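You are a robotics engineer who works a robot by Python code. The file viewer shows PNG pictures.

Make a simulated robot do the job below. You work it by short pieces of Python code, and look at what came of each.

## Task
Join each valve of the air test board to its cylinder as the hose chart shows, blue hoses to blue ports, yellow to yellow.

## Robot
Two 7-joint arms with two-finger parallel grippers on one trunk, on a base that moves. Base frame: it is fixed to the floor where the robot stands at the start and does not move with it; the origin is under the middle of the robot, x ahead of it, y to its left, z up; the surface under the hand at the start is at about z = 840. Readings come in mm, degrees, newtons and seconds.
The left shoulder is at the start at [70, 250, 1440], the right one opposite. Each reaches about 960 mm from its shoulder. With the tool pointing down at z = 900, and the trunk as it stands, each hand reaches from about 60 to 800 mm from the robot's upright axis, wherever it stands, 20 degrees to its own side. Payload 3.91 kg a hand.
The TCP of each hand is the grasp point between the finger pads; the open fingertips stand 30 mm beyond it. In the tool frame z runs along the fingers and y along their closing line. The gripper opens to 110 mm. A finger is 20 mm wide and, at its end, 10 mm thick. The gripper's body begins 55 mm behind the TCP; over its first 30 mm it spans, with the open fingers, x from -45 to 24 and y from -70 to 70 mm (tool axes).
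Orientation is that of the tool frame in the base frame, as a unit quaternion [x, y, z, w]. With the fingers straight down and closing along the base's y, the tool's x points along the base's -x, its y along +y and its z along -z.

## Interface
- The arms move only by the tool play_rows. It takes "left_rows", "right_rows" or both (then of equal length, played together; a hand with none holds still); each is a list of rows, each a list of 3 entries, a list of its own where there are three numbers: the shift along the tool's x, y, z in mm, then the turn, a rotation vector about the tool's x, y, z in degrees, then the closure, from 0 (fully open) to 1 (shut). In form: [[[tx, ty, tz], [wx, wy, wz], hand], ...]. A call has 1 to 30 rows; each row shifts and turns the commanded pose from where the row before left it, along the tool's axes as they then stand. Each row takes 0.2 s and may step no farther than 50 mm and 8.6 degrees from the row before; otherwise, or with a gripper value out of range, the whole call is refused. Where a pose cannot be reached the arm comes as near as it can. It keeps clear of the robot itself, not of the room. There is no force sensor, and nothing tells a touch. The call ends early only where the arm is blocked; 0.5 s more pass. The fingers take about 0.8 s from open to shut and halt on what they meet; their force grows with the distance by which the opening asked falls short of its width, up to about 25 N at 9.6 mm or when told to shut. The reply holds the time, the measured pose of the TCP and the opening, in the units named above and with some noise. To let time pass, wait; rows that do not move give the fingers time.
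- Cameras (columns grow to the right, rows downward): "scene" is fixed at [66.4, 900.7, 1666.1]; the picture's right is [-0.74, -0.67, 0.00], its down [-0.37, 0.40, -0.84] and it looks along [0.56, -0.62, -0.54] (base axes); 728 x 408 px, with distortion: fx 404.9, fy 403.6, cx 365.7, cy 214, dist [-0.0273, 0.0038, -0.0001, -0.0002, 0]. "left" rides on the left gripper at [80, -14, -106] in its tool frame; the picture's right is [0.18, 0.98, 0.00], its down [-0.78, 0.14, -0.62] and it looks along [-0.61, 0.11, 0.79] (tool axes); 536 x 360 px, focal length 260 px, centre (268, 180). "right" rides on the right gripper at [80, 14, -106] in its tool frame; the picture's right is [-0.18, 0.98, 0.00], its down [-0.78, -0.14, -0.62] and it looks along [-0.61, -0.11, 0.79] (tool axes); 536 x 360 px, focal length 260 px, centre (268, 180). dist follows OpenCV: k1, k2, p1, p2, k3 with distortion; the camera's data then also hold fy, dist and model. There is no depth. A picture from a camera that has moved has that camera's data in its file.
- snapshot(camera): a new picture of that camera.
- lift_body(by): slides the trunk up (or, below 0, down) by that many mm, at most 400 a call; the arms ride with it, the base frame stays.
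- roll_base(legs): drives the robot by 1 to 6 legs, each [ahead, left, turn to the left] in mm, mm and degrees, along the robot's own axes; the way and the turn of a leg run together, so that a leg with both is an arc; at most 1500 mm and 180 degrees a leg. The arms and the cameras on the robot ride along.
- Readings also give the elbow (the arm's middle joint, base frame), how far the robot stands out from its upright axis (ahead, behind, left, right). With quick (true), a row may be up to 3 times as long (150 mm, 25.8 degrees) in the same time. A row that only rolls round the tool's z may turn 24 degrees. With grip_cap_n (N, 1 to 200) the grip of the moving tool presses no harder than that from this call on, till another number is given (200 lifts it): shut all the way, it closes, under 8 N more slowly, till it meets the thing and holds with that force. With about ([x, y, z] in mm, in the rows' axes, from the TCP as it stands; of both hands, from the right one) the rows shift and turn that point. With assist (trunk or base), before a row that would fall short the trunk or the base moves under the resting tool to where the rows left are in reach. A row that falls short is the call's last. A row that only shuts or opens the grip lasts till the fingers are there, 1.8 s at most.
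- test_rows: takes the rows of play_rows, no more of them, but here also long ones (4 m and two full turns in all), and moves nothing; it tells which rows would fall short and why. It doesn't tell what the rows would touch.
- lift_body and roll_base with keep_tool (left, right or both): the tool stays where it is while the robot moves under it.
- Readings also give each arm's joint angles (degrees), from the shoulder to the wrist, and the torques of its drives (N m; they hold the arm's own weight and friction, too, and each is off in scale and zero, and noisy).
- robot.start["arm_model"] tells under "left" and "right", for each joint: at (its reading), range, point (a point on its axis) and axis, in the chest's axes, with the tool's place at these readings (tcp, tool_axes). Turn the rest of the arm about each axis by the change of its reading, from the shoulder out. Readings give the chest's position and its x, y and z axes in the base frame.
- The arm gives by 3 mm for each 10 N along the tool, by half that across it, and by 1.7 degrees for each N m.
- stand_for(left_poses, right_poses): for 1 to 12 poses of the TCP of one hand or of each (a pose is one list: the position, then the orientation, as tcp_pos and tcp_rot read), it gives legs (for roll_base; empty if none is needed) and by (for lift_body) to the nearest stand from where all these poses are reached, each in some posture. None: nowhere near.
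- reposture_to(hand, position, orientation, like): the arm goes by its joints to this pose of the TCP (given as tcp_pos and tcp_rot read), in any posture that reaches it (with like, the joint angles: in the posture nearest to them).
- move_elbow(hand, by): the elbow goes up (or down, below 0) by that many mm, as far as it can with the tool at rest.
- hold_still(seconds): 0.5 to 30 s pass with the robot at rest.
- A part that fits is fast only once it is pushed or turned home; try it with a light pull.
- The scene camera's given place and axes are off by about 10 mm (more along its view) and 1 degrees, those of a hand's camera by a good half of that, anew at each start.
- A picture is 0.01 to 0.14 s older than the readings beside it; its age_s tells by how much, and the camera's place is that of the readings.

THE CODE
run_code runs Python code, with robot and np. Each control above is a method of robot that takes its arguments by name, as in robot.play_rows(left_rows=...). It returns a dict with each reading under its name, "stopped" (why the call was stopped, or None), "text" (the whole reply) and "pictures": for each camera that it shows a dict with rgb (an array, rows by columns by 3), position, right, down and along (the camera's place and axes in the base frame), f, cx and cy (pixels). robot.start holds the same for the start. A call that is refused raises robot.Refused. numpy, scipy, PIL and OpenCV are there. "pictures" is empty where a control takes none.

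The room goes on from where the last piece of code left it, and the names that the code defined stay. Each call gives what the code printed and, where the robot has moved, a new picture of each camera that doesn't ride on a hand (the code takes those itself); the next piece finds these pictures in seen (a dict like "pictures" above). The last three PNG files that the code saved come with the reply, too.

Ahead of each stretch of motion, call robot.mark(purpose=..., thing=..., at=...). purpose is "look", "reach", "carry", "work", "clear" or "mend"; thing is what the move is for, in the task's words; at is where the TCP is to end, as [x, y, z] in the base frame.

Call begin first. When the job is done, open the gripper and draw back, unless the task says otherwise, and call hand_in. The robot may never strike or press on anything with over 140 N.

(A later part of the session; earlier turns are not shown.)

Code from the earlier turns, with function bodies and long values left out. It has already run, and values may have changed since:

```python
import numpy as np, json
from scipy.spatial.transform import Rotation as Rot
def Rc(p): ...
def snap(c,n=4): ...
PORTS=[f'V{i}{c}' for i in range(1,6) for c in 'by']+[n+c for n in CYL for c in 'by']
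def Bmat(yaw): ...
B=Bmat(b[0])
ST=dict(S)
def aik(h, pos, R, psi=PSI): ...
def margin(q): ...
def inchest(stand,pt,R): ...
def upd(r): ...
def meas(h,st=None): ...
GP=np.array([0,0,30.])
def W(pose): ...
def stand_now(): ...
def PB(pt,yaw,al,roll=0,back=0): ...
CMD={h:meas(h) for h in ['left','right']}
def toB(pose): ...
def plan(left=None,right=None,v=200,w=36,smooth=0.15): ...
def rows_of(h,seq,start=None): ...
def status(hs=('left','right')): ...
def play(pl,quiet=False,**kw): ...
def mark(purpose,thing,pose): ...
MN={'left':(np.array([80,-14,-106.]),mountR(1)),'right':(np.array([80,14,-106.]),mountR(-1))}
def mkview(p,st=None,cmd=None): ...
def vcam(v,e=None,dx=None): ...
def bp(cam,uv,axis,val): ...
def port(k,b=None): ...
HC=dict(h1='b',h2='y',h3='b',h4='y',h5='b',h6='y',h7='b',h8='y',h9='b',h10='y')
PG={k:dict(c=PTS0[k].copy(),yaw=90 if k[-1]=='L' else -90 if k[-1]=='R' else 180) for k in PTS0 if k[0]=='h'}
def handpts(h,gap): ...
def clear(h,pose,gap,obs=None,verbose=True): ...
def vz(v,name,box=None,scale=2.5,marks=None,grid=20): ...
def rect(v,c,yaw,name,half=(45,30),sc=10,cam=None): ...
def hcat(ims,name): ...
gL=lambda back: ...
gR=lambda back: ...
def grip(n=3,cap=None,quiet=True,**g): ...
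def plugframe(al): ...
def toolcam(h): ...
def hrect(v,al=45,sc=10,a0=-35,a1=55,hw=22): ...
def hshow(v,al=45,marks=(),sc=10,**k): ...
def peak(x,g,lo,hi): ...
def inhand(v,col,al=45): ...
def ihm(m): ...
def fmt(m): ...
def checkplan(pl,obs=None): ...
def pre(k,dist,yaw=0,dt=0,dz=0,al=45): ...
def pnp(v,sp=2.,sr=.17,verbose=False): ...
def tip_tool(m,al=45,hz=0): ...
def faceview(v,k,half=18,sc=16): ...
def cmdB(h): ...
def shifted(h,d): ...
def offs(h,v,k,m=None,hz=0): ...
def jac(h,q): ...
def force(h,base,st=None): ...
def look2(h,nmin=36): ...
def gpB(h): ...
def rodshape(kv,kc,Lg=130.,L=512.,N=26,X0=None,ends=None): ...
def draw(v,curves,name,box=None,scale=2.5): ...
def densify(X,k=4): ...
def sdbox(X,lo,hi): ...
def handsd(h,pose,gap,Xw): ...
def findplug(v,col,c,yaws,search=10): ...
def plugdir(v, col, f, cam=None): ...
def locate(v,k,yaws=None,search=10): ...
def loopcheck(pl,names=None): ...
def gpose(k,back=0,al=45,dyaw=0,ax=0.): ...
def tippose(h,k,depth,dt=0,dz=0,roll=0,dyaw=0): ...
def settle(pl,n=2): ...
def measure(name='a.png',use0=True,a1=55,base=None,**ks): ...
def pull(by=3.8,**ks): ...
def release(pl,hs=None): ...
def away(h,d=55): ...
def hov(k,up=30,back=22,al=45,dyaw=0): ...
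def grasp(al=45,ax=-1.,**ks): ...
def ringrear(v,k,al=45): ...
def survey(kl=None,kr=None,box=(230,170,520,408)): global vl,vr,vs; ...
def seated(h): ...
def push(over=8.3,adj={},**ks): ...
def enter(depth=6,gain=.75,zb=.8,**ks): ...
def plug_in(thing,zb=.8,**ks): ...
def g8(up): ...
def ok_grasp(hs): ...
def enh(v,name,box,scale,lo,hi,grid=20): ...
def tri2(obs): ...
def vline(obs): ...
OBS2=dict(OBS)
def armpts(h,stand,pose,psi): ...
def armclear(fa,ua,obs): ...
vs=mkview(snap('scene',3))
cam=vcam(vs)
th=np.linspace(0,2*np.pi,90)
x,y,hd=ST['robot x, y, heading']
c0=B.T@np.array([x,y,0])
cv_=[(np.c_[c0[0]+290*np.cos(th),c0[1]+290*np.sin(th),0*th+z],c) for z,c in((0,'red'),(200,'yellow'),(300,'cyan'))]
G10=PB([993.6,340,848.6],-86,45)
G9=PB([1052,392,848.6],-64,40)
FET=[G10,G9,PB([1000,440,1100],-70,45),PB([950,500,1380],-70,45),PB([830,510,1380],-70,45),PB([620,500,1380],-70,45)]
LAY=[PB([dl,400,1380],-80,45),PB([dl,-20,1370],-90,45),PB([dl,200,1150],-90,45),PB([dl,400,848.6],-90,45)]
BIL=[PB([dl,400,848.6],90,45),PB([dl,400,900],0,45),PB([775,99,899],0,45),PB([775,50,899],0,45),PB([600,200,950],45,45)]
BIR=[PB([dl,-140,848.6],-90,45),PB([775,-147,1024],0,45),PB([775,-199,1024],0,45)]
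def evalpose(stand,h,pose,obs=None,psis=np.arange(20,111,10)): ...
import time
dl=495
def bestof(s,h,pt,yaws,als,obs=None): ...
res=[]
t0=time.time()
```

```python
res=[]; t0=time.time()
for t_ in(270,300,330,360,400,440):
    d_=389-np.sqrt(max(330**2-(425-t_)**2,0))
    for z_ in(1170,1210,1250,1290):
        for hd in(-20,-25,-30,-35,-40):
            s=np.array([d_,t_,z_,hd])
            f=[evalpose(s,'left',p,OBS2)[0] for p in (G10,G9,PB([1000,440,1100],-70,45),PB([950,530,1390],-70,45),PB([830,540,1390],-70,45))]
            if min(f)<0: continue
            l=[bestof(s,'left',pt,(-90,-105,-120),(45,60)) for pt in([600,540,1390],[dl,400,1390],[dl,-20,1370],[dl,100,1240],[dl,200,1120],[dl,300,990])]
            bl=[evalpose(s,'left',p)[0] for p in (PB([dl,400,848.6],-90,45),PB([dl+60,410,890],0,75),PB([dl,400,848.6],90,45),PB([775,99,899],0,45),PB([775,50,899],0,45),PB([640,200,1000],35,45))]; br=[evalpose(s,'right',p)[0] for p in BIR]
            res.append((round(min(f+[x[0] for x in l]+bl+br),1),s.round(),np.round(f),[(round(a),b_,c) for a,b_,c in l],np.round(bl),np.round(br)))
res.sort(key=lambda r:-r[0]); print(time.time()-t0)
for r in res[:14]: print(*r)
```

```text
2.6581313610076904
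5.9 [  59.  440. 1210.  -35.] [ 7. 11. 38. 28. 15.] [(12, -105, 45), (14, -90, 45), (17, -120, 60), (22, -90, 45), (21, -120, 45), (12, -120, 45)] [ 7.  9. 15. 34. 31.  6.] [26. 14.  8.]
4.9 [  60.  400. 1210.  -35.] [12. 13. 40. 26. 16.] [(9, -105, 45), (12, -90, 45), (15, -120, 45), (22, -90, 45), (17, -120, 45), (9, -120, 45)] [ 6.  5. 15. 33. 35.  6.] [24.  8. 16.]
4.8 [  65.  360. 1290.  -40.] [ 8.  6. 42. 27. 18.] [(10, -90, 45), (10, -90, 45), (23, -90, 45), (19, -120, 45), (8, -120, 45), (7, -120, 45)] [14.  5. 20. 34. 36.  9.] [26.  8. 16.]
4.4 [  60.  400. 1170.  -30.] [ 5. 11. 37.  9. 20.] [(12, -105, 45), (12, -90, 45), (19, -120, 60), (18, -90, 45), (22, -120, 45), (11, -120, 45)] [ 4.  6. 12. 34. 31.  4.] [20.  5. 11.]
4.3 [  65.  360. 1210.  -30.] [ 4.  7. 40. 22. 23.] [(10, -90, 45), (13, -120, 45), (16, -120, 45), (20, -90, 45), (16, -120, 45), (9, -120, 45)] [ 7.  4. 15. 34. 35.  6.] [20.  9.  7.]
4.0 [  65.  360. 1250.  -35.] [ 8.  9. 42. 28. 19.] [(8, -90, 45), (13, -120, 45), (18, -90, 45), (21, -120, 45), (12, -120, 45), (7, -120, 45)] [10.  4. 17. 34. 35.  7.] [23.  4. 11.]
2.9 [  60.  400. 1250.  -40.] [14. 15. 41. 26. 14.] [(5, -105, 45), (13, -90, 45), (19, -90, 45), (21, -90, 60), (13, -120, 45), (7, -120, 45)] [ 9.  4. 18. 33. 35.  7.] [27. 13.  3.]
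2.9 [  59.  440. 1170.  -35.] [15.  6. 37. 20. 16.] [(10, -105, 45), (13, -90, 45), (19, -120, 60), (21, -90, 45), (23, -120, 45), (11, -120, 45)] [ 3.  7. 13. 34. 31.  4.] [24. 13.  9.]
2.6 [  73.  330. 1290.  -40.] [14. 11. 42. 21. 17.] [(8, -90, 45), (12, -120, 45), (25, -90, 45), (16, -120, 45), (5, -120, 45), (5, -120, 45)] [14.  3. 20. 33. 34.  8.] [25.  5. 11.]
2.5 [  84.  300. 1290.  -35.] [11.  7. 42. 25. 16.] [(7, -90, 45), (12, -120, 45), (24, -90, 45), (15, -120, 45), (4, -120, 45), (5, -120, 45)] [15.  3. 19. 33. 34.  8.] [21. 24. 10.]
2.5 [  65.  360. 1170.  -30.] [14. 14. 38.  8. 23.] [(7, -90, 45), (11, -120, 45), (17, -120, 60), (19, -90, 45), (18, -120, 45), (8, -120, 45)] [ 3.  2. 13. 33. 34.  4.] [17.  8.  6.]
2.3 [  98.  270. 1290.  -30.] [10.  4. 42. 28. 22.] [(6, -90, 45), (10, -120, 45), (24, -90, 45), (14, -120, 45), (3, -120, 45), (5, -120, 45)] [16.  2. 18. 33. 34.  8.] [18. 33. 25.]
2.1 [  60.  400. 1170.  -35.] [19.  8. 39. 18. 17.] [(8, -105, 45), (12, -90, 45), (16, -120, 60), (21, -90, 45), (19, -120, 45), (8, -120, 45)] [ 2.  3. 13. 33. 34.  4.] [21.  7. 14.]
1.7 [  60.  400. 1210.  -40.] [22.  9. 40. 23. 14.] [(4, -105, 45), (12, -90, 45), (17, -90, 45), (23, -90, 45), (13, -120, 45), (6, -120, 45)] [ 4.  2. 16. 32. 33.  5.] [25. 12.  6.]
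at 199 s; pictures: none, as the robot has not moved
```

```python
def mapped(pose,s,s0=None):
    s0=np.array(stand_now()) if s0 is None else s0
    p,R=inchest(s,*pose); C=Bmat(s0[3]); return (C@p+s0[:3],C@R)
def testseq(h,poses,other=None):
    seq=[(*W(p),30) for p in poses]; kw={h+'_rows':rows_of(h,seq)}
    r=robot.test_rows(**kw); return r['text']
PL=[PB([730,380,1150],-30,45),PB([790,510,1190],-45,42),PB([960,470,1130],-72,42),PB([993.6,355,890],-86,45),G10,PB([1040,400,900],-70,42),G9,PB([990,450,1150],-80,45),PB([970,530,1390],-75,45),PB([830,540,1390],-75,45),PB([620,540,1390],-85,45),PB([515,440,1390],-110,45),PB([510,200,1390],-105,45)]
PL2=[PB([510,200,1390],-105,45),PB([500,-20,1370],-95,45),PB([505,100,1240],-110,45),PB([510,200,1120],-120,45),PB([510,300,990],-120,45),PB([500,380,890],-110,45),PB([495,400,848.6],-105,45),PB([520,420,900],-90,55),PB([550,420,900],-45,70),PB([560,410,900],0,70),PB([530,400,900],45,55),PB([495,400,848.6],75,45),PB([600,300,1000],50,45),PB([700,100,1000],0,45),PB([775,50,899],0,45)]
PRr=[PB([dl,-140,848.6],-90,45),PB([600,-180,1000],-45,45),PB([775,-147,1024],0,45),PB([785,-199,1024],0,45)]
for s in([80,310,1275,-33],[73,330,1270,-36],[66,360,1270,-37],[84,300,1290,-35]):
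    s=np.array(s,float); print(s)
    print([round(evalpose(s,'left',p,OBS2)[0]) for p in PL],[round(evalpose(s,'left',p)[0]) for p in PL2],[round(evalpose(s,'right',p)[0]) for p in PRr])
    print(testseq('left',[mapped(p,s) for p in PL])); print(testseq('left',[mapped(p,s) for p in PL2])); print(testseq('right',[mapped(p,s) for p in PRr]))
```

```text
[  80.  310. 1275.  -33.]
[8, 2, 44, 19, 9, 16, 5, 34, 22, 20, 9, 16, 10] [10, 15, 8, 12, 11, 15, 18, 7, 1, 1, 5, 16, 5, 27, 35] [21, 40, 23, 7]
left hand would fall short: row 2, 3, 4, 5, 6, 7, 8, 9, 10, 11, 12, 13 (row 2: joint 7 at its end (1 is at the shoulder); short by 25.0 mm and 2.0 degrees; another posture of the arm reaches the last pose; with assist the robot looks for a place from which the rows are in reach)
left hand would fall short: row 3, 4, 5, 6, 7, 8, 9, 10, 11, 12, 13, 14 (row 3: joint 7 at its end (1 is at the shoulder); short by 32.0 mm and 3.0 degrees; another posture of the arm reaches the last pose; with assist the robot looks for a place from which the rows are in reach)
right hand would fall short: row 1, 2, 3, 4 (row 1: the arm would meet the other arm; short by 43.0 mm and 4.0 degrees; another posture of the arm reaches the last pose; with assist the robot looks for a place from which the rows are in reach)
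[  73.  330. 1270.  -36.]
[8, 1, 45, 21, 12, 19, 10, 34, 22, 14, 10, 11, 8] [8, 15, 7, 12, 11, 14, 17, 6, 0, 1, 6, 16, 5, 26, 34] [23, 42, 12, 8]
left hand would fall short: row 2, 3, 4, 5, 6, 7, 8, 9, 10, 11, 12, 13 (row 2: joint 7 at its end (1 is at the shoulder); short by 19.0 mm and 2.0 degrees; another posture of the arm reaches the last pose; with assist the robot looks for a place from which the rows are in reach)
left hand would fall short: row 3, 4, 5, 6, 7, 8, 9, 10, 11, 12, 13, 14 (row 3: joint 7 at its end (1 is at the shoulder); short by 28.0 mm and 2.0 degrees; another posture of the arm reaches the last pose; with assist the robot looks for a place from which the rows are in reach)
right hand would fall short: row 1, 2, 3, 4 (row 1: the arm would meet the other arm; short by 80.0 mm and 5.0 degrees; another posture of the arm reaches the last pose; with assist the robot looks for a place from which the rows are in reach)
[  66.  360. 1270.  -37.]
[9, -1, 43, 19, 8, 18, 7, 34, 24, 18, 7, 10, 6] [6, 13, 5, 15, 12, 14, 17, 6, 1, 2, 9, 16, 5, 27, 36] [25, 43, 6, 14]
left hand would fall short: row 2, 3, 4, 5, 6, 7, 8, 9, 10, 11, 12, 13 (row 2: joint 7 at its end (1 is at the shoulder); short by 7.0 mm and 1.0 degrees; another posture of the arm reaches the last pose; with assist the robot looks for a place from which the rows are in reach)
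left hand would fall short: row 3, 4, 5, 6, 7, 8, 9 (row 3: joint 7 at its end (1 is at the shoulder); short by 33.0 mm and 3.0 degrees; another posture of the arm reaches the last pose; with assist the robot looks for a place from which the rows are in reach)
right hand would fall short: row 1, 2, 3, 4 (row 1: the arm would meet the other arm; short by 109.0 mm and 7.0 degrees; another posture of the arm reaches the last pose; with assist the robot looks for a place from which the rows are in reach)
[  84.  300. 1290.  -35.]
[6, 5, 45, 21, 12, 18, 7, 34, 23, 14, 8, 10, 7] [7, 17, 6, 9, 10, 15, 19, 8, 1, 0, 5, 16, 6, 26, 34] [22, 40, 24, 7]
left hand would fall short: row 2, 3, 4, 5, 6, 7, 8, 9, 10, 11, 12, 13 (row 2: joint 7 at its end (1 is at the shoulder); short by 33.0 mm and 3.0 degrees; another posture of the arm reaches the last pose; with assist the robot looks for a place from which the rows are in reach)
left hand would fall short: row 3, 4, 5, 6, 7, 8, 9, 10, 11, 12, 13, 14 (row 3: joint 7 at its end (1 is at the shoulder); short by 27.0 mm and 2.0 degrees; another posture of the arm reaches the last pose; with assist the robot looks for a place from which the rows are in reach)
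right hand would fall short: row 1, 2, 3, 4 (row 1: the arm would meet the other arm; short by 41.0 mm and 3.0 degrees; another posture of the arm reaches the last pose; with assist the robot looks for a place from which the rows are in reach)
at 199 s; pictures: scene
```

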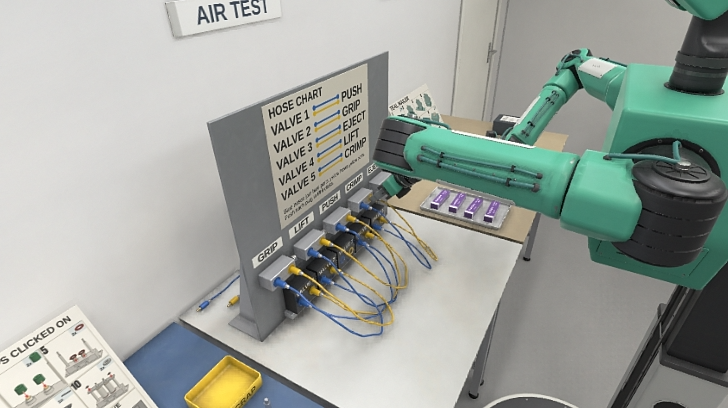

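```python
s=np.array([80,310,1275,-33.])
np.set_printoptions(linewidth=220,suppress=True)
for p in PL+PL2:
    ps=np.array([0,30,60,90,120]); q,el=aik('left',*inchest(s,*p),np.radians(ps))
    print(np.round(p[0]+p[1]@GP),' | '.join(' '.join('%4d'%x for x in q[i,0]) for i in range(len(ps))))
print(ST['left_joint angles'])
s0=np.array(stand_now()); q,el=aik('left',*inchest(s0,*cmdB('left')),np.radians(np.arange(0,121,15))); print(np.round(q[:,0]))
```

```text
[ 730.  380. 1150.]   29   14   24  135   21 -124  173 |   18   39   15  135   42 -108 -159 |    9   65    9  135   54  -86 -140 | -147   87  152  135   59  -62 -123 | -179   60  169  135   55  -38 -103
[ 790.  510. 1190.]   29   32   43  117   51 -121  159 |    7   50   41  117   70  -98  172 |  -29   67   56  117   84  -72  178 | -104   71  110  117   99  -45  177 | -152   56  136  117  130  -21  157
[ 960.  470. 1130.]   46   36   29   69   51 -109  121 |   39   52    9   69   77  -93  129 |   41   68  -18   69  102  -76  129 |   90   78  -90   69  129  -60  121 |  138   68 -162   69  164  -50  103
[994. 355. 890.]   50   28   21   33   44  -88   91 |   49   36   -6   33   73  -80   95 |   53   44  -38   33  101  -71   96 |   63   48  -74   33  132  -63   91 |   75   48 -112   33  164  -59   83
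[994. 340. 849.]   52   28   19   23   45  -81   86 |   52   33   -9   23   74  -76   89 |   55   39  -40   23  103  -70   89 |   61   42  -74   23  134  -64   86 |   69   42 -109   23  166  -61   80
[1040.  400.  900.]   50   31   23   31   47  -78   98 |   49   39   -4   31   75  -71  102 |   52   46  -36   31  103  -62  103 |   62   50  -72   31  135  -55   98 |   74   50 -111   31  169  -51   89
[1052.  392.  849.]   52   31   22   20   51  -66   94 |   51   36   -7   20   79  -61   97 |   53   41  -38   20  109  -56   96 |   59   43  -71   20  141  -51   93 |   66   44 -105   20  174  -49   86
[ 990.  450. 1150.]   59   38   20   54   49 -111  113 |   56   51   -4   54   77  -98  119 |   66   63  -39   54  104  -84  119 |   96   68  -94   54  131  -71  112 |  123   61 -146   54  163  -64   99
[ 970.  530. 1390.]   94   49   -3   39   53 -119  121 |   99   58  -36   39   83 -109  125 |  116   63  -79   39  111  -99  124 |  136   61 -125   39  139  -90  118 |  147   53 -163   39  167  -86  108
[ 830.  540. 1390.]   70   52   16   78   74 -133  147 |   66   71   -4   78   97 -113  149 |  140   84 -101   78  119  -94  143 | -165   69 -178   78  142  -79  130 | -171   51  162   78  169  -71  111
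[ 620.  540. 1390.]   53   60   32  109  118 -134 -177 |    5   77   59  109  126 -112  166 |  -94   72  138  109  138  -93  148 | -125   52  147  109  155  -80  127 | -143   33  141  109  177  -74  102
[ 515.  440. 1390.]   64   49   19  120  137 -124 -165 |   48   73   17  120  141 -107  171 | -104   81  153  120  150  -91  148 | -131   57  162  120  165  -81  123 | -144   33  155  120 -176  -78   96
[ 510.  200. 1390.]   73    7    2  121   95 -135 -157 |   76   32  -15  121  105 -109 -163 |   93   54  -43  121  117  -83 -173 |  140   62 -100  121  135  -62  169 |  176   47 -147  121  165  -48  141
[ 510.  200. 1390.]   73    7    2  121   95 -135 -157 |   76   32  -15  121  105 -109 -163 |   93   54  -43  121  117  -83 -173 |  140   62 -100  121  135  -62  169 |  176   47 -147  121  165  -48  141
[ 500.  -20. 1370.]   68  -20   -7  106   37 -132  176 |   75    1  -26  106   64 -112 -164 |   89   19  -48  106   83  -88 -157 |  112   30  -77  106  100  -64 -158 |  138   28 -109  106  124  -41 -170
[ 505.  100. 1240.]   49   -5   -4  124   65 -132  172 |   54   19  -20  124   82 -106 -178 |   70   41  -45  124   94  -79 -177 |  105   52  -86  124  109  -52  176 |  141   43 -130  124  139  -29  152
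[ 510.  200. 1120.]   28    3    6  132   75 -133  152 |   28   29   -7  132   88 -105  157 |   40   54  -30  132   98  -77  155 |   90   69  -90  132  112  -49  147 |  140   54 -149  132  145  -27  119
[510. 300. 990.]    5    2   23  132   67 -134  120 |   -2   27   11  132   82 -107  129 |   -6   53    0  132   92  -78  130 |   12   79  -32  132  104  -50  126 |  134   70 -166  132  131  -25  105
[500. 380. 890.]   -6   -6   41  129   54 -130   94 |  -21   15   27  129   72 -105  108 |  -32   39   17  129   83  -77  114 |  -42   65   10  129   94  -49  115 | -168   88  121  129  114  -22  103
[495. 400. 849.]   -9  -10   46  126   49 -125   86 |  -25   10   30  126   68 -102  102 |  -37   33   19  126   79  -75  109 |  -46   58   10  126   90  -48  112 |  -57   83    5  126  109  -20  103
[520. 420. 900.]   -7   -7   46  136   43 -126  102 |  -24   12   33  136   60 -103  122 |  -38   36   26  136   69  -77  133 |  -56   60   25  136   74  -49  143 | -121   80   75  136   70  -22  158
[550. 420. 900.]  -10   -6   29  143   14 -114  145 |  -21   18   18  143   30 -103  174 |  -29   45   10  143   39  -86 -161 |  -35   72    2  143   40  -67 -138 |  135   80  179  143   32  -49 -111
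[560. 410. 900.]  -12   -2   13  143   -6 -111 -164 |  -15   24    1  143   11 -110 -133 |  -12   51  -12  143   26 -100 -104 |   22   74  -57  143   34  -86  -79 |  107   65 -151  143   35  -69  -54
[530. 400. 900.]  -12    2  -12  138  -40 -118 -112 |   -2   28  -28  138  -13 -132  -80 |   20   48  -56  138   20 -130  -41 |   62   53 -103  138   44 -114  -12 |   95   38 -140  138   57  -91    5
[495. 400. 849.]   -9    3  -18  123  -49 -131  -81 |    2   25  -37  123   -8 -145  -44 |   26   41  -67  123   38 -138   -1 |   61   42 -107  123   64 -116   19 |   87   28 -138  123   79  -90   27
[ 600.  300. 1000.]   13   -4  -19  123  -62 -129 -123 |   25   17  -36  123  -27 -149  -93 |   47   34  -62  123   31 -148  -39 |   78   38  -97  123   64 -127  -12 |  106   28 -129  123   81 -100   -4
[ 700.  100. 1000.]   23   -8  -19  107  -35 -100 -142 |   34   11  -39  107  -12 -110 -118 |   53   25  -64  107   13 -110  -92 |   79   29  -95  107   36  -99  -68 |  103   21 -125  107   53  -81  -51
[775.  50. 899.]   27   -8  -16   84  -33  -81 -133 |   35    8  -39   84  -13  -90 -114 |   51   20  -66   84    8  -91  -93 |   72   22  -97   84   29  -84  -74 |   91   15 -126   84   48  -71  -57
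[89.9, -6.3, -121.3, 74.0, 46.9, -61.0, -75.1]
[[  31.  -21.  -32.   75.  -26.  -74. -144.]
 [  36.  -14.  -42.   75.  -17.  -78. -135.]
 [  43.   -8.  -53.   75.   -7.  -80. -126.]
 [  50.   -4.  -64.   75.    3.  -80. -116.]
 [  58.   -1.  -76.   75.   13.  -79. -107.]
 [  67.    0.  -88.   75.   23.  -76.  -97.]
 [  76.   -0. -101.   75.   32.  -72.  -89.]
 [  84.   -3. -113.   75.   41.  -66.  -81.]
 [  92.   -7. -124.   75.   49.  -59.  -73.]]
at 199 s; pictures: none, as the robot has not moved
```

```python
def PU(pt,yaw,al,back=0): return PB(pt,yaw+180,180-al,back=back)
OBS2['table']=([350,-315,800],[1082,1200,841.9])
G10=PU([993.6,342,849],-90,50); G9=PU([1052,394,849],-58,45)
for g,gap in((G10,30),(G9,38)):
    print([clear('left',g,gap,{n:OBS2[n]})[0] for n in('wall','brace0','brace1','brace2','brace3','foot','board','table')])
    X=g[0]+handpts('left',30)['cam']@g[1].T; print('cam',X.min(0).round(),X.max(0).round())
PL=[PU([730,380,1150],-75,75),PU([790,510,1170],-70,60),PU([960,470,1100],-80,55),PU([993.6,355,890],-90,50),G10,PU([1040,400,900],-60,45),G9,PU([990,450,1150],-80,45),PU([970,530,1390],-75,45),PU([830,540,1390],-75,45),PU([620,540,1390],-85,45),PU([515,440,1390],-110,45),PU([510,200,1390],-105,45)]
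PL2=[PU([510,200,1390],-105,45),PU([500,-20,1370],-95,45),PU([505,100,1240],-110,45),PU([510,200,1120],-120,45),PU([510,300,990],-120,45),PU([500,380,890],-110,45),PU([495,400,848.6],-100,45),PU([500,410,890],-100,60),PB([505,400,890],80,90),PB([500,390,890],80,60),PB([495,400,848.6],80,45),PB([600,300,1000],50,45),PB([700,100,1000],0,45),PB([775,50,899],0,45)]
for s in([80,310,1275,-33],[73,330,1270,-36],[84,300,1290,-35],[98,270,1280,-30]):
    s=np.array(s,float); print(s)
    print([round(evalpose(s,'left',p,OBS2)[0]) for p in PL],[round(evalpose(s,'left',p)[0]) for p in PL2],[round(evalpose(s,'right',p)[0]) for p in PRr])
    print(testseq('left',[mapped(p,s) for p in PL])); print(testseq('left',[mapped(p,s) for p in PL2]))
```

```text
[(37.5, 'wrist', 'wall'), (15.6, 'finger', 'brace0'), (5.3, 'body', 'brace1'), (16.6, 'body', 'brace2'), (30.9, 'body', 'brace3'), (24.4, 'finger', 'foot'), (95.6, 'body', 'board'), (0.7, 'finger', 'table')]
cam [959. 486. 887.] [998. 528. 928.]
[(4.0, 'body', 'wall'), (53.3, 'body', 'brace0'), (56.4, 'body', 'brace1'), (66.2, 'body', 'brace2'), (76.1, 'body', 'brace3'), (51.7, 'body', 'foot'), (113.7, 'body', 'board'), (0.0, 'finger', 'table')]
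cam [924. 507. 873.] [974. 553. 913.]
[  80.  310. 1275.  -33.]
[30, 30, 43, 15, 2, 23, 17, 34, 22, 20, 9, 17, 22] [22, 38, 19, 12, 11, 15, 16, 6, 3, 12, 17, 5, 27, 35] [21, 40, 23, 7]
every row is in reach
every row is in reach
[  73.  330. 1270.  -36.]
[26, 28, 44, 17, 6, 21, 20, 34, 22, 14, 10, 14, 23] [23, 39, 20, 12, 11, 14, 15, 6, 3, 12, 17, 5, 26, 34] [23, 42, 12, 8]
every row is in reach
every row is in reach
[  84.  300. 1290.  -35.]
[27, 23, 44, 18, 7, 23, 19, 34, 23, 14, 8, 13, 19] [19, 33, 15, 9, 10, 15, 18, 7, 3, 11, 17, 6, 26, 34] [22, 40, 24, 7]
every row is in reach
every row is in reach
[  98.  270. 1280.  -30.]
[26, 29, 42, 18, 9, 24, 20, 34, 22, 19, 7, 14, 19] [19, 32, 15, 9, 10, 15, 17, 7, 2, 9, 16, 5, 26, 33] [18, 34, 33, 24]
every row is in reach
every row is in reach
at 199 s; pictures: scene
```

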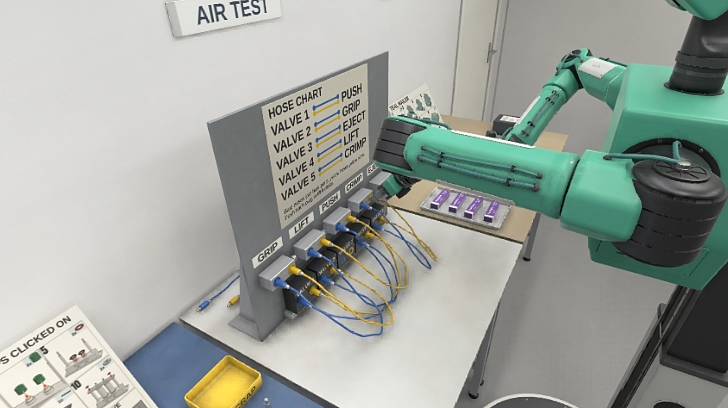

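```python
s=np.array([98,270,1280,-30.])
OA={n:OBS2[n] for n in('board','sign','post','wall','rod','GRIP','brace5','brace4','brace3')}
for p in PL[:10]+[PU([993.6,342,849],-90,45)]:
    out=[]
    for psi in(0,30,60,90,120):
        q,el=aik('left',*inchest(s,*p),np.radians([psi])); fa,ua=armpts('left',s,p,psi); c=armclear(fa,ua,OA); out.append(f'{c[0]:4d} {c[1][:5]:5s} m{margin(q[0,0]):3.0f} q4={q[0,0,3]:3.0f}')
    print(np.round(p[0]+p[1]@GP),' | '.join(out))
r=robot.test_rows(left_rows=rows_of('left',[(*W(mapped(p,s)),30) for p in PL[:5]])); print({k:v for k,v in r.items() if k!='pictures'})
```

```text
[ 730.  380. 1150.]   59 post  m-38 q4=116 |   35 post  m-17 q4=116 |   62 board m  8 q4=116 |   62 board m 26 q4=116 |   62 board m-27 q4=116
[ 790.  510. 1170.]   16 post  m-26 q4=104 |   80 post  m -3 q4=104 |  160 board m 21 q4=104 |  160 board m-60 q4=104 |  160 board m-101 q4=104
[ 960.  470. 1100.]   60 post  m -3 q4= 64 |   76 sign  m 11 q4= 64 |   93 sign  m 27 q4= 64 |   93 wall  m 42 q4= 64 |   93 wall  m -3 q4= 64
[994. 355. 890.]   11 board m 23 q4= 33 |   32 board m 30 q4= 33 |   37 wall  m 31 q4= 33 |   37 wall  m 31 q4= 33 |   37 wall  m  5 q4= 33
[994. 342. 849.]    1 board m 22 q4= 24 |   15 board m 22 q4= 24 |   25 board m 22 q4= 24 |   29 board m 22 q4= 24 |   25 board m  4 q4= 24
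[1040.  400.  900.]   29 post  m 37 q4= 46 |   25 post  m 44 q4= 46 |   43 sign  m 44 q4= 46 |   34 sign  m 40 q4= 46 |   38 sign  m  1 q4= 46
[1052.  394.  849.]   35 post  m 33 q4= 35 |   28 post  m 33 q4= 35 |   53 post  m 33 q4= 35 |   52 sign  m 33 q4= 35 |   55 sign  m -2 q4= 35
[ 990.  450. 1150.]   68 wall  m  2 q4= 55 |   68 wall  m 15 q4= 55 |   68 wall  m 29 q4= 55 |   68 wall  m 32 q4= 55 |   68 wall  m  0 q4= 55
[ 970.  530. 1390.]  101 wall  m -6 q4= 40 |  101 wall  m  4 q4= 40 |  101 wall  m 15 q4= 40 |  101 wall  m 22 q4= 40 |  101 wall  m-16 q4= 40
[ 830.  540. 1390.]  152 rod   m-19 q4= 78 |  162 rod   m  0 q4= 78 |  241 wall  m 19 q4= 78 |  241 wall  m-100 q4= 78 |  241 wall  m-105 q4= 78
[994. 342. 849.]   12 board m 16 q4= 18 |   21 board m 16 q4= 18 |   28 board m 16 q4= 18 |   31 board m 16 q4= 18 |   28 board m -2 q4= 18
{'stopped': None, 'text': 'every row is in reach', 'every row is in reach': ''}
at 199 s; pictures: scene
```

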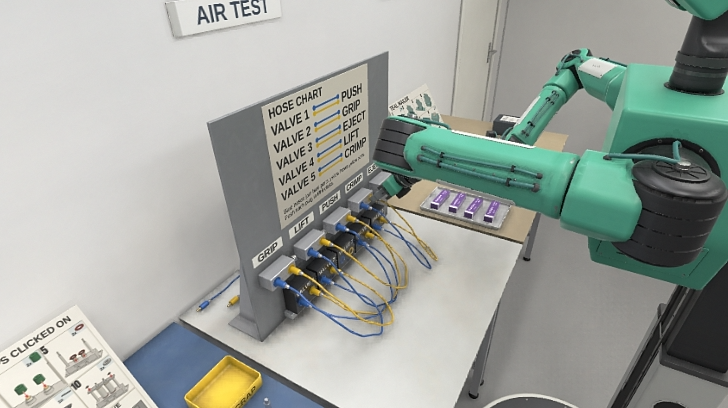

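```python
SF=np.array([92,278,1270,-31.])
A0=PU([715,420,1170],-72,72)
park=mapped(A0,SF); print(np.round(park[0]+park[1]@GP))
pl=release(plan(left=[(away('left',55),30,130),(PB([660,10,1160],5,48),30),(park,30)],v=230,w=40))
r=checkplan(pl,OBS2); loopcheck(pl)
# base arc
s0=np.array(stand_now()); x,y,hd=ST['robot x, y, heading']; c0=(B.T@np.array([x,y,0]))[:2]
th=np.radians(SF[3]-s0[3]); dxy=(Bmat(s0[3]).T@np.r_[SF[:2]-s0[:2],0])[:2]
V=lambda th:np.array([[np.sin(th)/th,-(1-np.cos(th))/th],[(1-np.cos(th))/th,np.sin(th)/th]])
leg=np.linalg.solve(V(th),dxy); print('leg',leg,np.degrees(th))
for f in np.linspace(.01,1,6):
    c=c0+Bmat(s0[3])[:2,:2]@V(th*f)@leg*f; Rr=Bmat(np.degrees(th*f)); o=[]
    for h,P_ in(('left',park),('right',cmdB('right'))):
        p=Rr@(P_[0]-np.r_[c0,0])+np.r_[c,0]; o.append((np.round(p+Rr@P_[1]@GP),clear(h,(p,Rr@P_[1]),30,OBS2)[0]))
    print(np.round(c),round(np.linalg.norm(c-[389,425])),o)
```

```text
[ 530.  490. 1276.]
left clear ((8.0, 'finger', 'CRIMP'), 0)
hands apart 130 4
28 rows: every row is in reach
left loops [('J', (10, 'finger'), 0)]
leg [-41.07 232.52] -31.175919567521202
[64. 51.] 495 [(array([ 532.,  490., 1276.]), (272.4, 'body', 'board')), (array([ 538., -320., 1020.]), (171.7, 'finger', 'table'))]
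[59. 97.] 465 [(array([ 570.,  483., 1276.]), (229.5, 'body', 'board')), (array([ 489., -323., 1020.]), (171.7, 'finger', 'table'))]
[ 58. 144.] 434 [(array([ 608.,  473., 1276.]), (186.2, 'body', 'board')), (array([ 441., -320., 1020.]), (171.7, 'finger', 'table'))]
[ 63. 191.] 402 [(array([ 645.,  458., 1276.]), (142.9, 'body', 'board')), (array([ 394., -312., 1020.]), (171.7, 'finger', 'table'))]
[ 72. 236.] 368 [(array([ 680.,  440., 1276.]), (100.5, 'body', 'board')), (array([ 347., -299., 1020.]), (171.7, 'finger', 'table'))]
[ 87. 281.] 335 [(array([ 713.,  418., 1276.]), (62.0, 'body', 'board')), (array([ 302., -281., 1020.]), (173.9, 'finger', 'table'))]
at 199 s; pictures: scene
```

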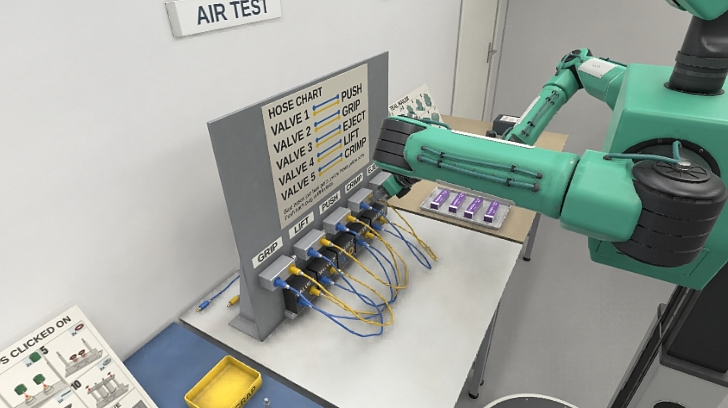

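```python
A0=PU([695,440,1170],-72,72); park=mapped(A0,SF)
pl=release(plan(left=[(away('left',55),30,130),(PB([660,10,1160],5,48),30),(park,30)],v=230,w=40))
r=checkplan(pl,OBS2)
if 'every row' in r['text']:
    mark('clear','yellow hose on CRIMP',park); play(pl); print(ST['left_elbow'],stand_now())
    vs=mkview(snap('scene',2)); vz(vs,'s.png',(150,100,560,408),3.2)
```

```text
left clear ((8.0, 'finger', 'CRIMP'), 0)
hands apart 130 4
28 rows: every row is in reach
left t=206.5 gp [ 502.1  496.6 1276.3] err [-1.   0.5  0.7] [-0.1 -0.2  0.1] gap 30.5 q [113  92 -93 122 103 -89 -10]
[-12.1, 712.5, 1372.6] (np.float64(65.75929365142171), np.float64(50.179331387196534), np.float64(1372.9), np.float64(0.17591956752120197))
at 207 s; pictures: scene, s.png
```

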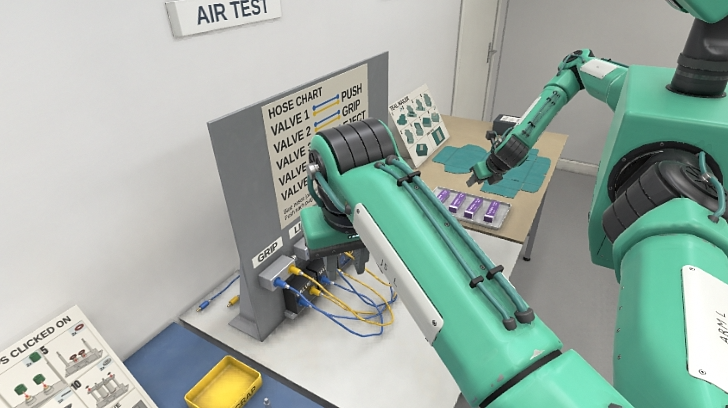

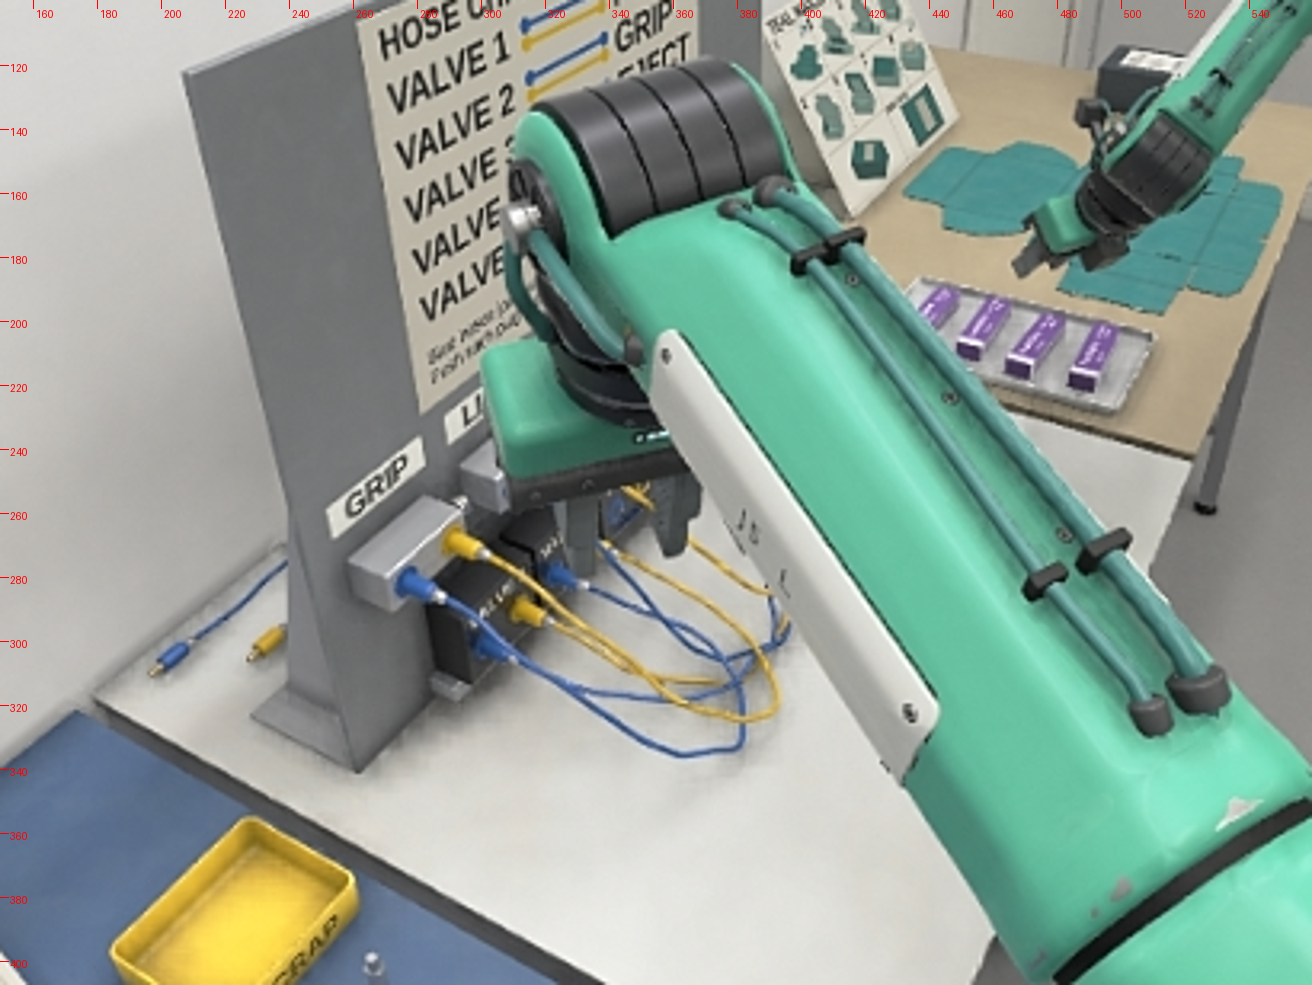

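```python
s0=np.array(stand_now()); th=np.radians(SF[3]-s0[3]); dxy=(Bmat(s0[3]).T@np.r_[SF[:2]-s0[:2],0])[:2]; leg=np.linalg.solve(V(th),dxy); print(leg,np.degrees(th))
mark('reach','yellow hose behind the board',A0)
r=upd(robot.roll_base(legs=[[float(leg[0]),float(leg[1]),float(np.degrees(th))]])); print(r['stopped'],np.round(stand_now(),1),ST['robot x, y, heading'])
if not r['stopped']:
    r=upd(robot.lift_body(by=float(SF[2]-stand_now()[2]))); print(r['stopped'],np.round(stand_now(),1))
for h in CMD: CMD[h]=meas(h)
status(); print(B.T@np.array(ST['left_elbow']),ST['stands out'])
```

```text
[-35.69 229.42] -31.175919567521202
None [  90.6  272.5 1373.8  -30.4] [30.6, 284.6, -18.8]
None [  88.9  272.  1271.4  -30.4]
left t=210.7 gp [ 692.   431.6 1172.6] err [0. 0. 0.] [0. 0. 0.] gap 30.5 q [110  93 -90 122 103 -89 -10]
right t=210.7 gp [ 305.9 -289.   917. ] err [0. 0. 0.] [0. 0. 0.] gap 30.4 q [  88   65 -125  133   25  -83  -59]
[ 478.86  796.25 1270.4 ] [495.0, 290.0, 722.0, 683.0]
at 211 s; pictures: scene
```

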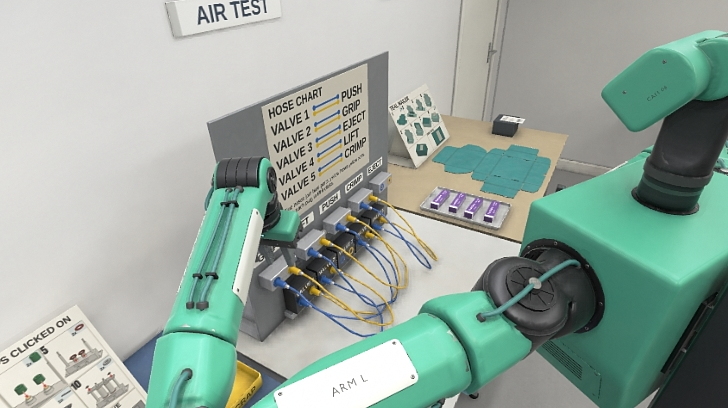

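```python
def avgpose(h,n=6):
    ps=[]
    for i in range(n):
        r=robot.snapshot(camera=h); p=r['pictures'][h]
        U,_,Vt=np.linalg.svd(Rc(p)); R=U@Vt@MN[h][1].T; ps.append((p['position']-R@MN[h][0],R))
    P_=np.array([x[0] for x in ps]); print(h,'sd',P_.std(0).round(2),list(r.keys())[:5])
    return P_.mean(0),Rot.from_matrix(np.array([x[1] for x in ps])).mean().as_matrix()
for h in CMD:
    a=avgpose(h); print(np.round(a[0]-CMD[h][0],2),np.round(np.degrees(Rot.from_matrix(a[1]@CMD[h][1].T).as_rotvec()),2))
vl=look2('left'); vr=look2('right')
for v in(vl,vr):
    print(list(v['ports']))
    if len(v['ports'])>2: pnp(v,sp=5,sr=.4,verbose=True)
cv_=[([port(k) for k in PORTS],'red')]
draw(vl,cv_,'l.png',scale=2); draw(vr,cv_,'r.png',scale=2)
```

```text
left sd [0. 0. 0.] ['stopped', 'text', 'taken', 'pictures']
[-1.87 -0.53  0.06] [-0.05  0.21  0.01]
right sd [0. 0. 0.] ['stopped', 'text', 'taken', 'pictures']
[1.92 0.53 1.35] [-0.03 -0.15 -0.01]
['V1b', 'V3b', 'GRIPb', 'LIFTy']
pnp 4 [-0.1   0.95  1.72  0.03  0.08  0.19] res [ 0.6 -1.1 -1.3  2.8 -0.3  0.2  0.4 -0.1]
[]
at 211 s; pictures: l.png, r.png
```

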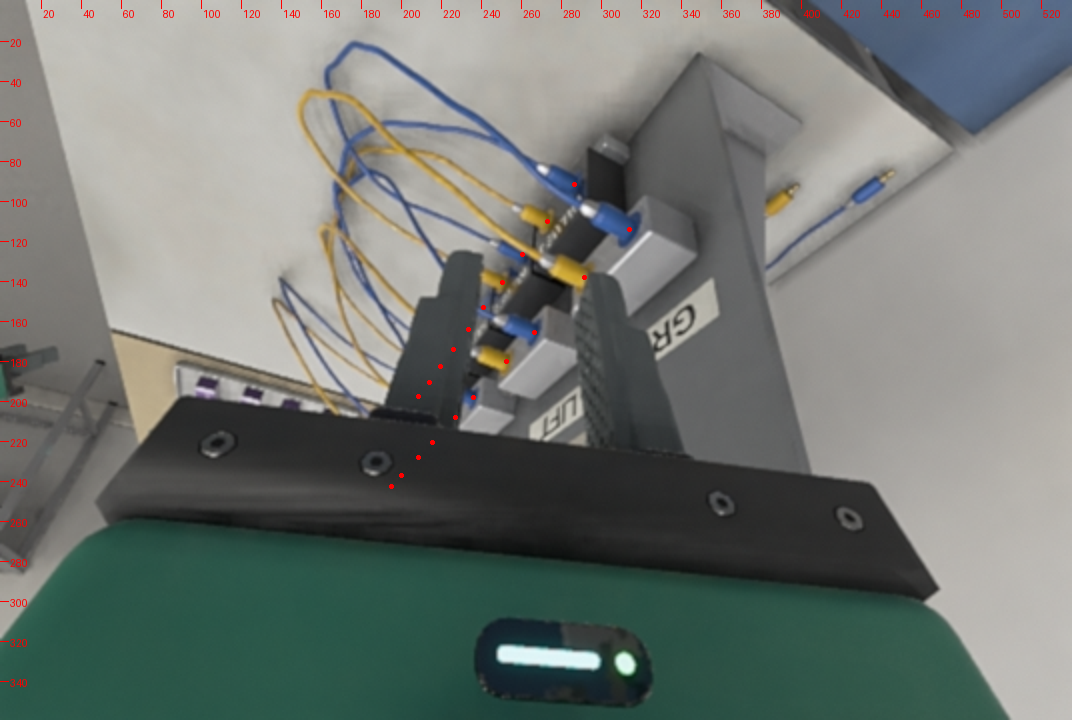

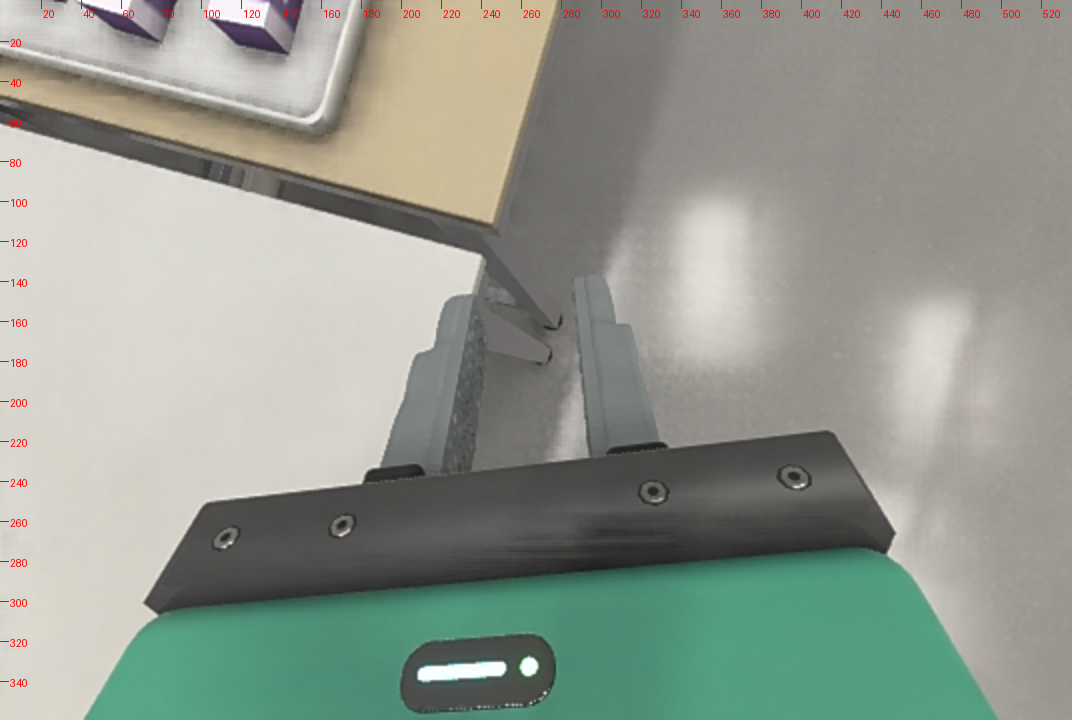

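```python
for h in CMD:
    a=avgpose(h,1); m=meas(h); CMD[h]=((a[0]+m[0])/2,Rot.from_matrix(np.array([a[1],m[1]])).mean().as_matrix())
for k in('h10L','h9L'):
    f=findplug(vl,HC[k[:-1]],PG[k]['c'],[90,105,75],6); print(k,f and (f['c'].round(1),round(f['yaw'],1),round(f['q'],2)))
LK=PU([985,420,1010],-86,58)
pl=plan(left=[(PU([790,500,1160],-72,66),30),(PU([900,495,1120],-78,62),30),(LK,30)],v=200)
r=checkplan(pl,OBS2); s=np.array(stand_now())
def armchk(pl,h='left',psis=(60,90,110)):
    s=np.array(stand_now()); print('arm',[min(armclear(*armpts(h,s,toB(x[:2]),psi),OA) for x in pl[h]) for psi in psis])
armchk(pl)
if 'every row' in r['text']:
    mark('reach','yellow hose behind the board',PU([993.6,342,849],-90,48)); play(settle(pl,1)); print(B.T@np.array(ST['left_elbow']),np.round(stand_now(),1))
    vl=look2('left'); vz(vl,'l.png',scale=2.5)
```

```text
left sd [0. 0. 0.] ['stopped', 'text', 'taken', 'pictures']
right sd [0. 0. 0.] ['stopped', 'text', 'taken', 'pictures']
h10L (array([994.3, 347. , 848.7]), np.float64(90.0), np.float64(0.98))
h9L (array([1055.1,  400.3,  848.7]), np.float64(101.1), np.float64(0.97))
left clear ((43.1, 'cam', 'sign'), 9)
hands apart 657 0
13 rows: every row is in reach
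arm [(54, 'wall'), (54, 'wall'), (54, 'wall')]
left t=214.2 gp [ 985.  420. 1010.] err [ 2.9 -3.  -1.1] [-0.3 -0.   0.1] gap 30.5 q [  89   62 -102   52  129  -68  -74]
[ 625.67  641.9  1263.  ] [  91.6  271.1 1269.8  -30.4]
at 214 s; pictures: scene, l.png
```

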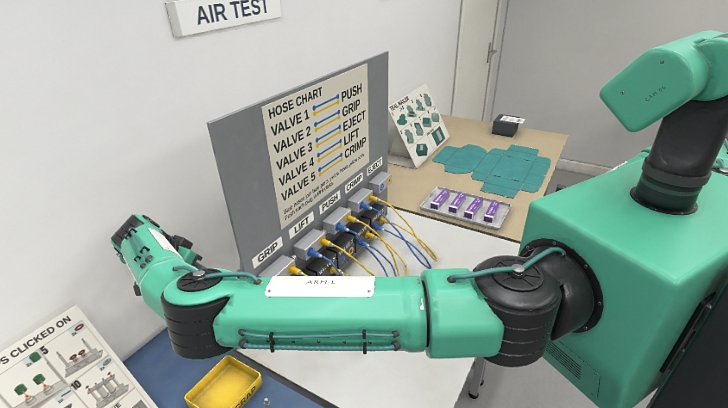

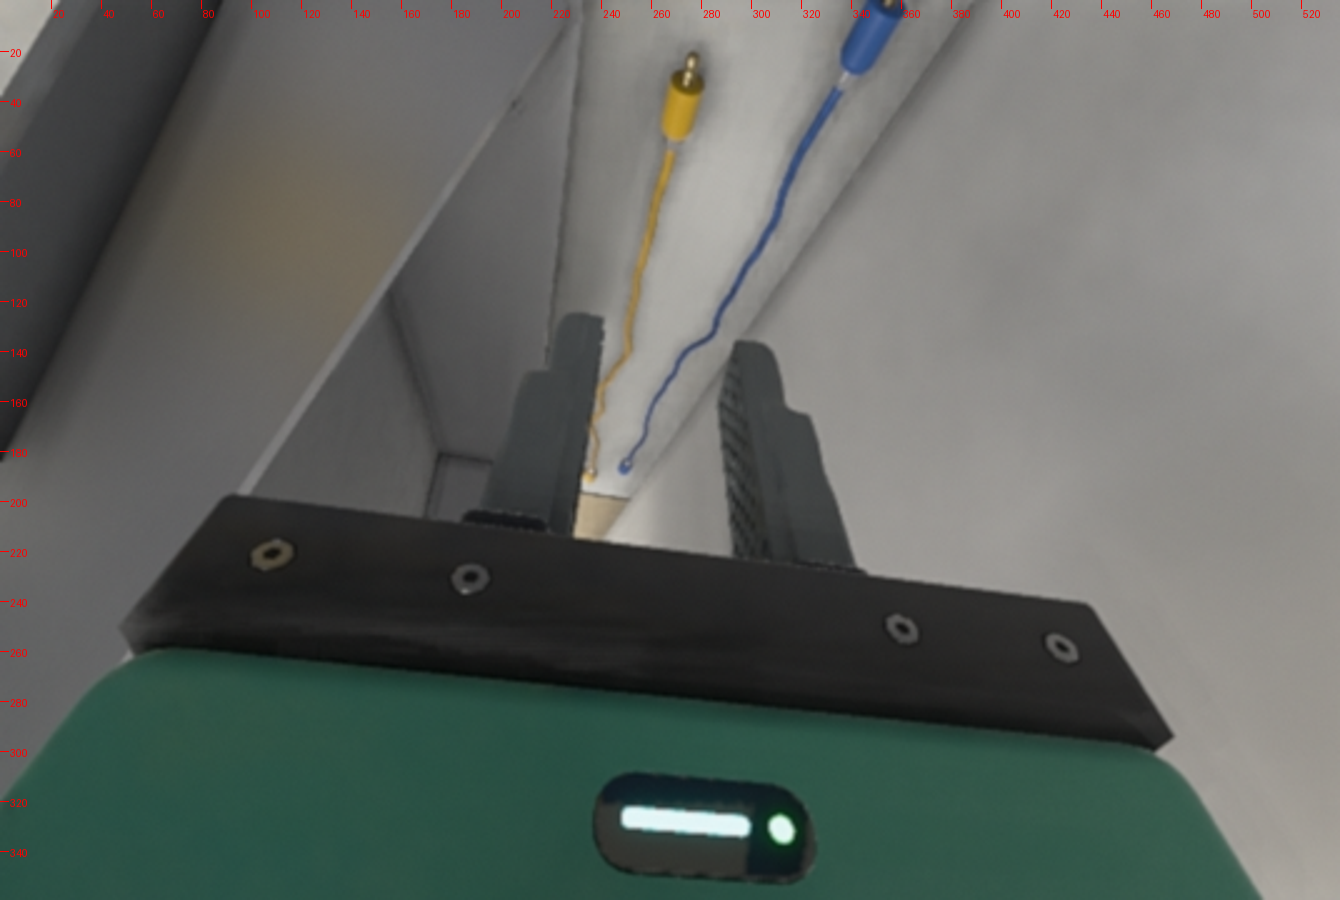

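```python
a=avgpose('left',1); m=meas('left')
for x in(a,m): print(np.round(B.T@(x[0]-CMD['left'][0]),1),np.round(B.T@np.degrees(Rot.from_matrix(x[1]@CMD['left'][1].T).as_rotvec()),2))
def resync(h):
    a=avgpose(h,1); m=meas(h); new=((a[0]+m[0])/2,Rot.from_matrix(np.array([a[1],m[1]])).mean().as_matrix())
    print('resync',h,np.round(B.T@(new[0]-CMD[h][0]),1)); CMD[h]=new
resync('left'); vl=look2('left')
locate(vl,'h10L'); cam=vcam(vl); print('cam',cam[0].round())
for uv in[(385,0),(340,69),(300,128),(251,199)]: print('edge',bp(cam,uv,2,841.9).round())
for uv in[(232,10),(226,80),(219,140)]: print('foot',bp(cam,uv,2,845).round())
for uv in[(235,190),(249.5,186)]: print('far',bp(cam,uv,2,848.7).round())
for uv in[(228,8),(155,114),(97,196)]: print('brace',bp(cam,uv,1,368).round())
L_=lambda a,b_,n=25:np.linspace(a,b_,n)
draw(vl,[(L_([947,374,847],[889,374,1100]),'red'),(L_([1082,466,841.9],[1082,-315,841.9]),'lime'),(L_([947,415,847],[947,-265,847]),'cyan')],'l.png',(80,0,420,240),4)
```

```text
left sd [0. 0. 0.] ['stopped', 'text', 'taken', 'pictures']
[ 2.1 -5.   0. ] [-0.11 -0.03  0.16]
[ 2.9 -3.  -1.1] [-0.32 -0.03  0.11]
left sd [0. 0. 0.] ['stopped', 'text', 'taken', 'pictures']
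resync left [ 2.5 -4.  -0.6]
h10L [994.3 347.4 848.7] yaw 90.9 / 92.6 q 0.83 moved [0.3 2.9]
cam [ 963.  559. 1086.]
edge [1083.  417.  842.]
edge [1084.  329.  842.]
edge [1085.  185.  842.]
edge [1083. -315.  842.]
foot [948. 368. 845.]
foot [950. 266. 845.]
foot [950.  88. 845.]
far [1017. -217.  849.]
far [1052. -155.  849.]
brace [944. 368. 844.]
brace [906. 368. 976.]
brace [ 885.  368. 1047.]
at 214 s; pictures: l.png
```

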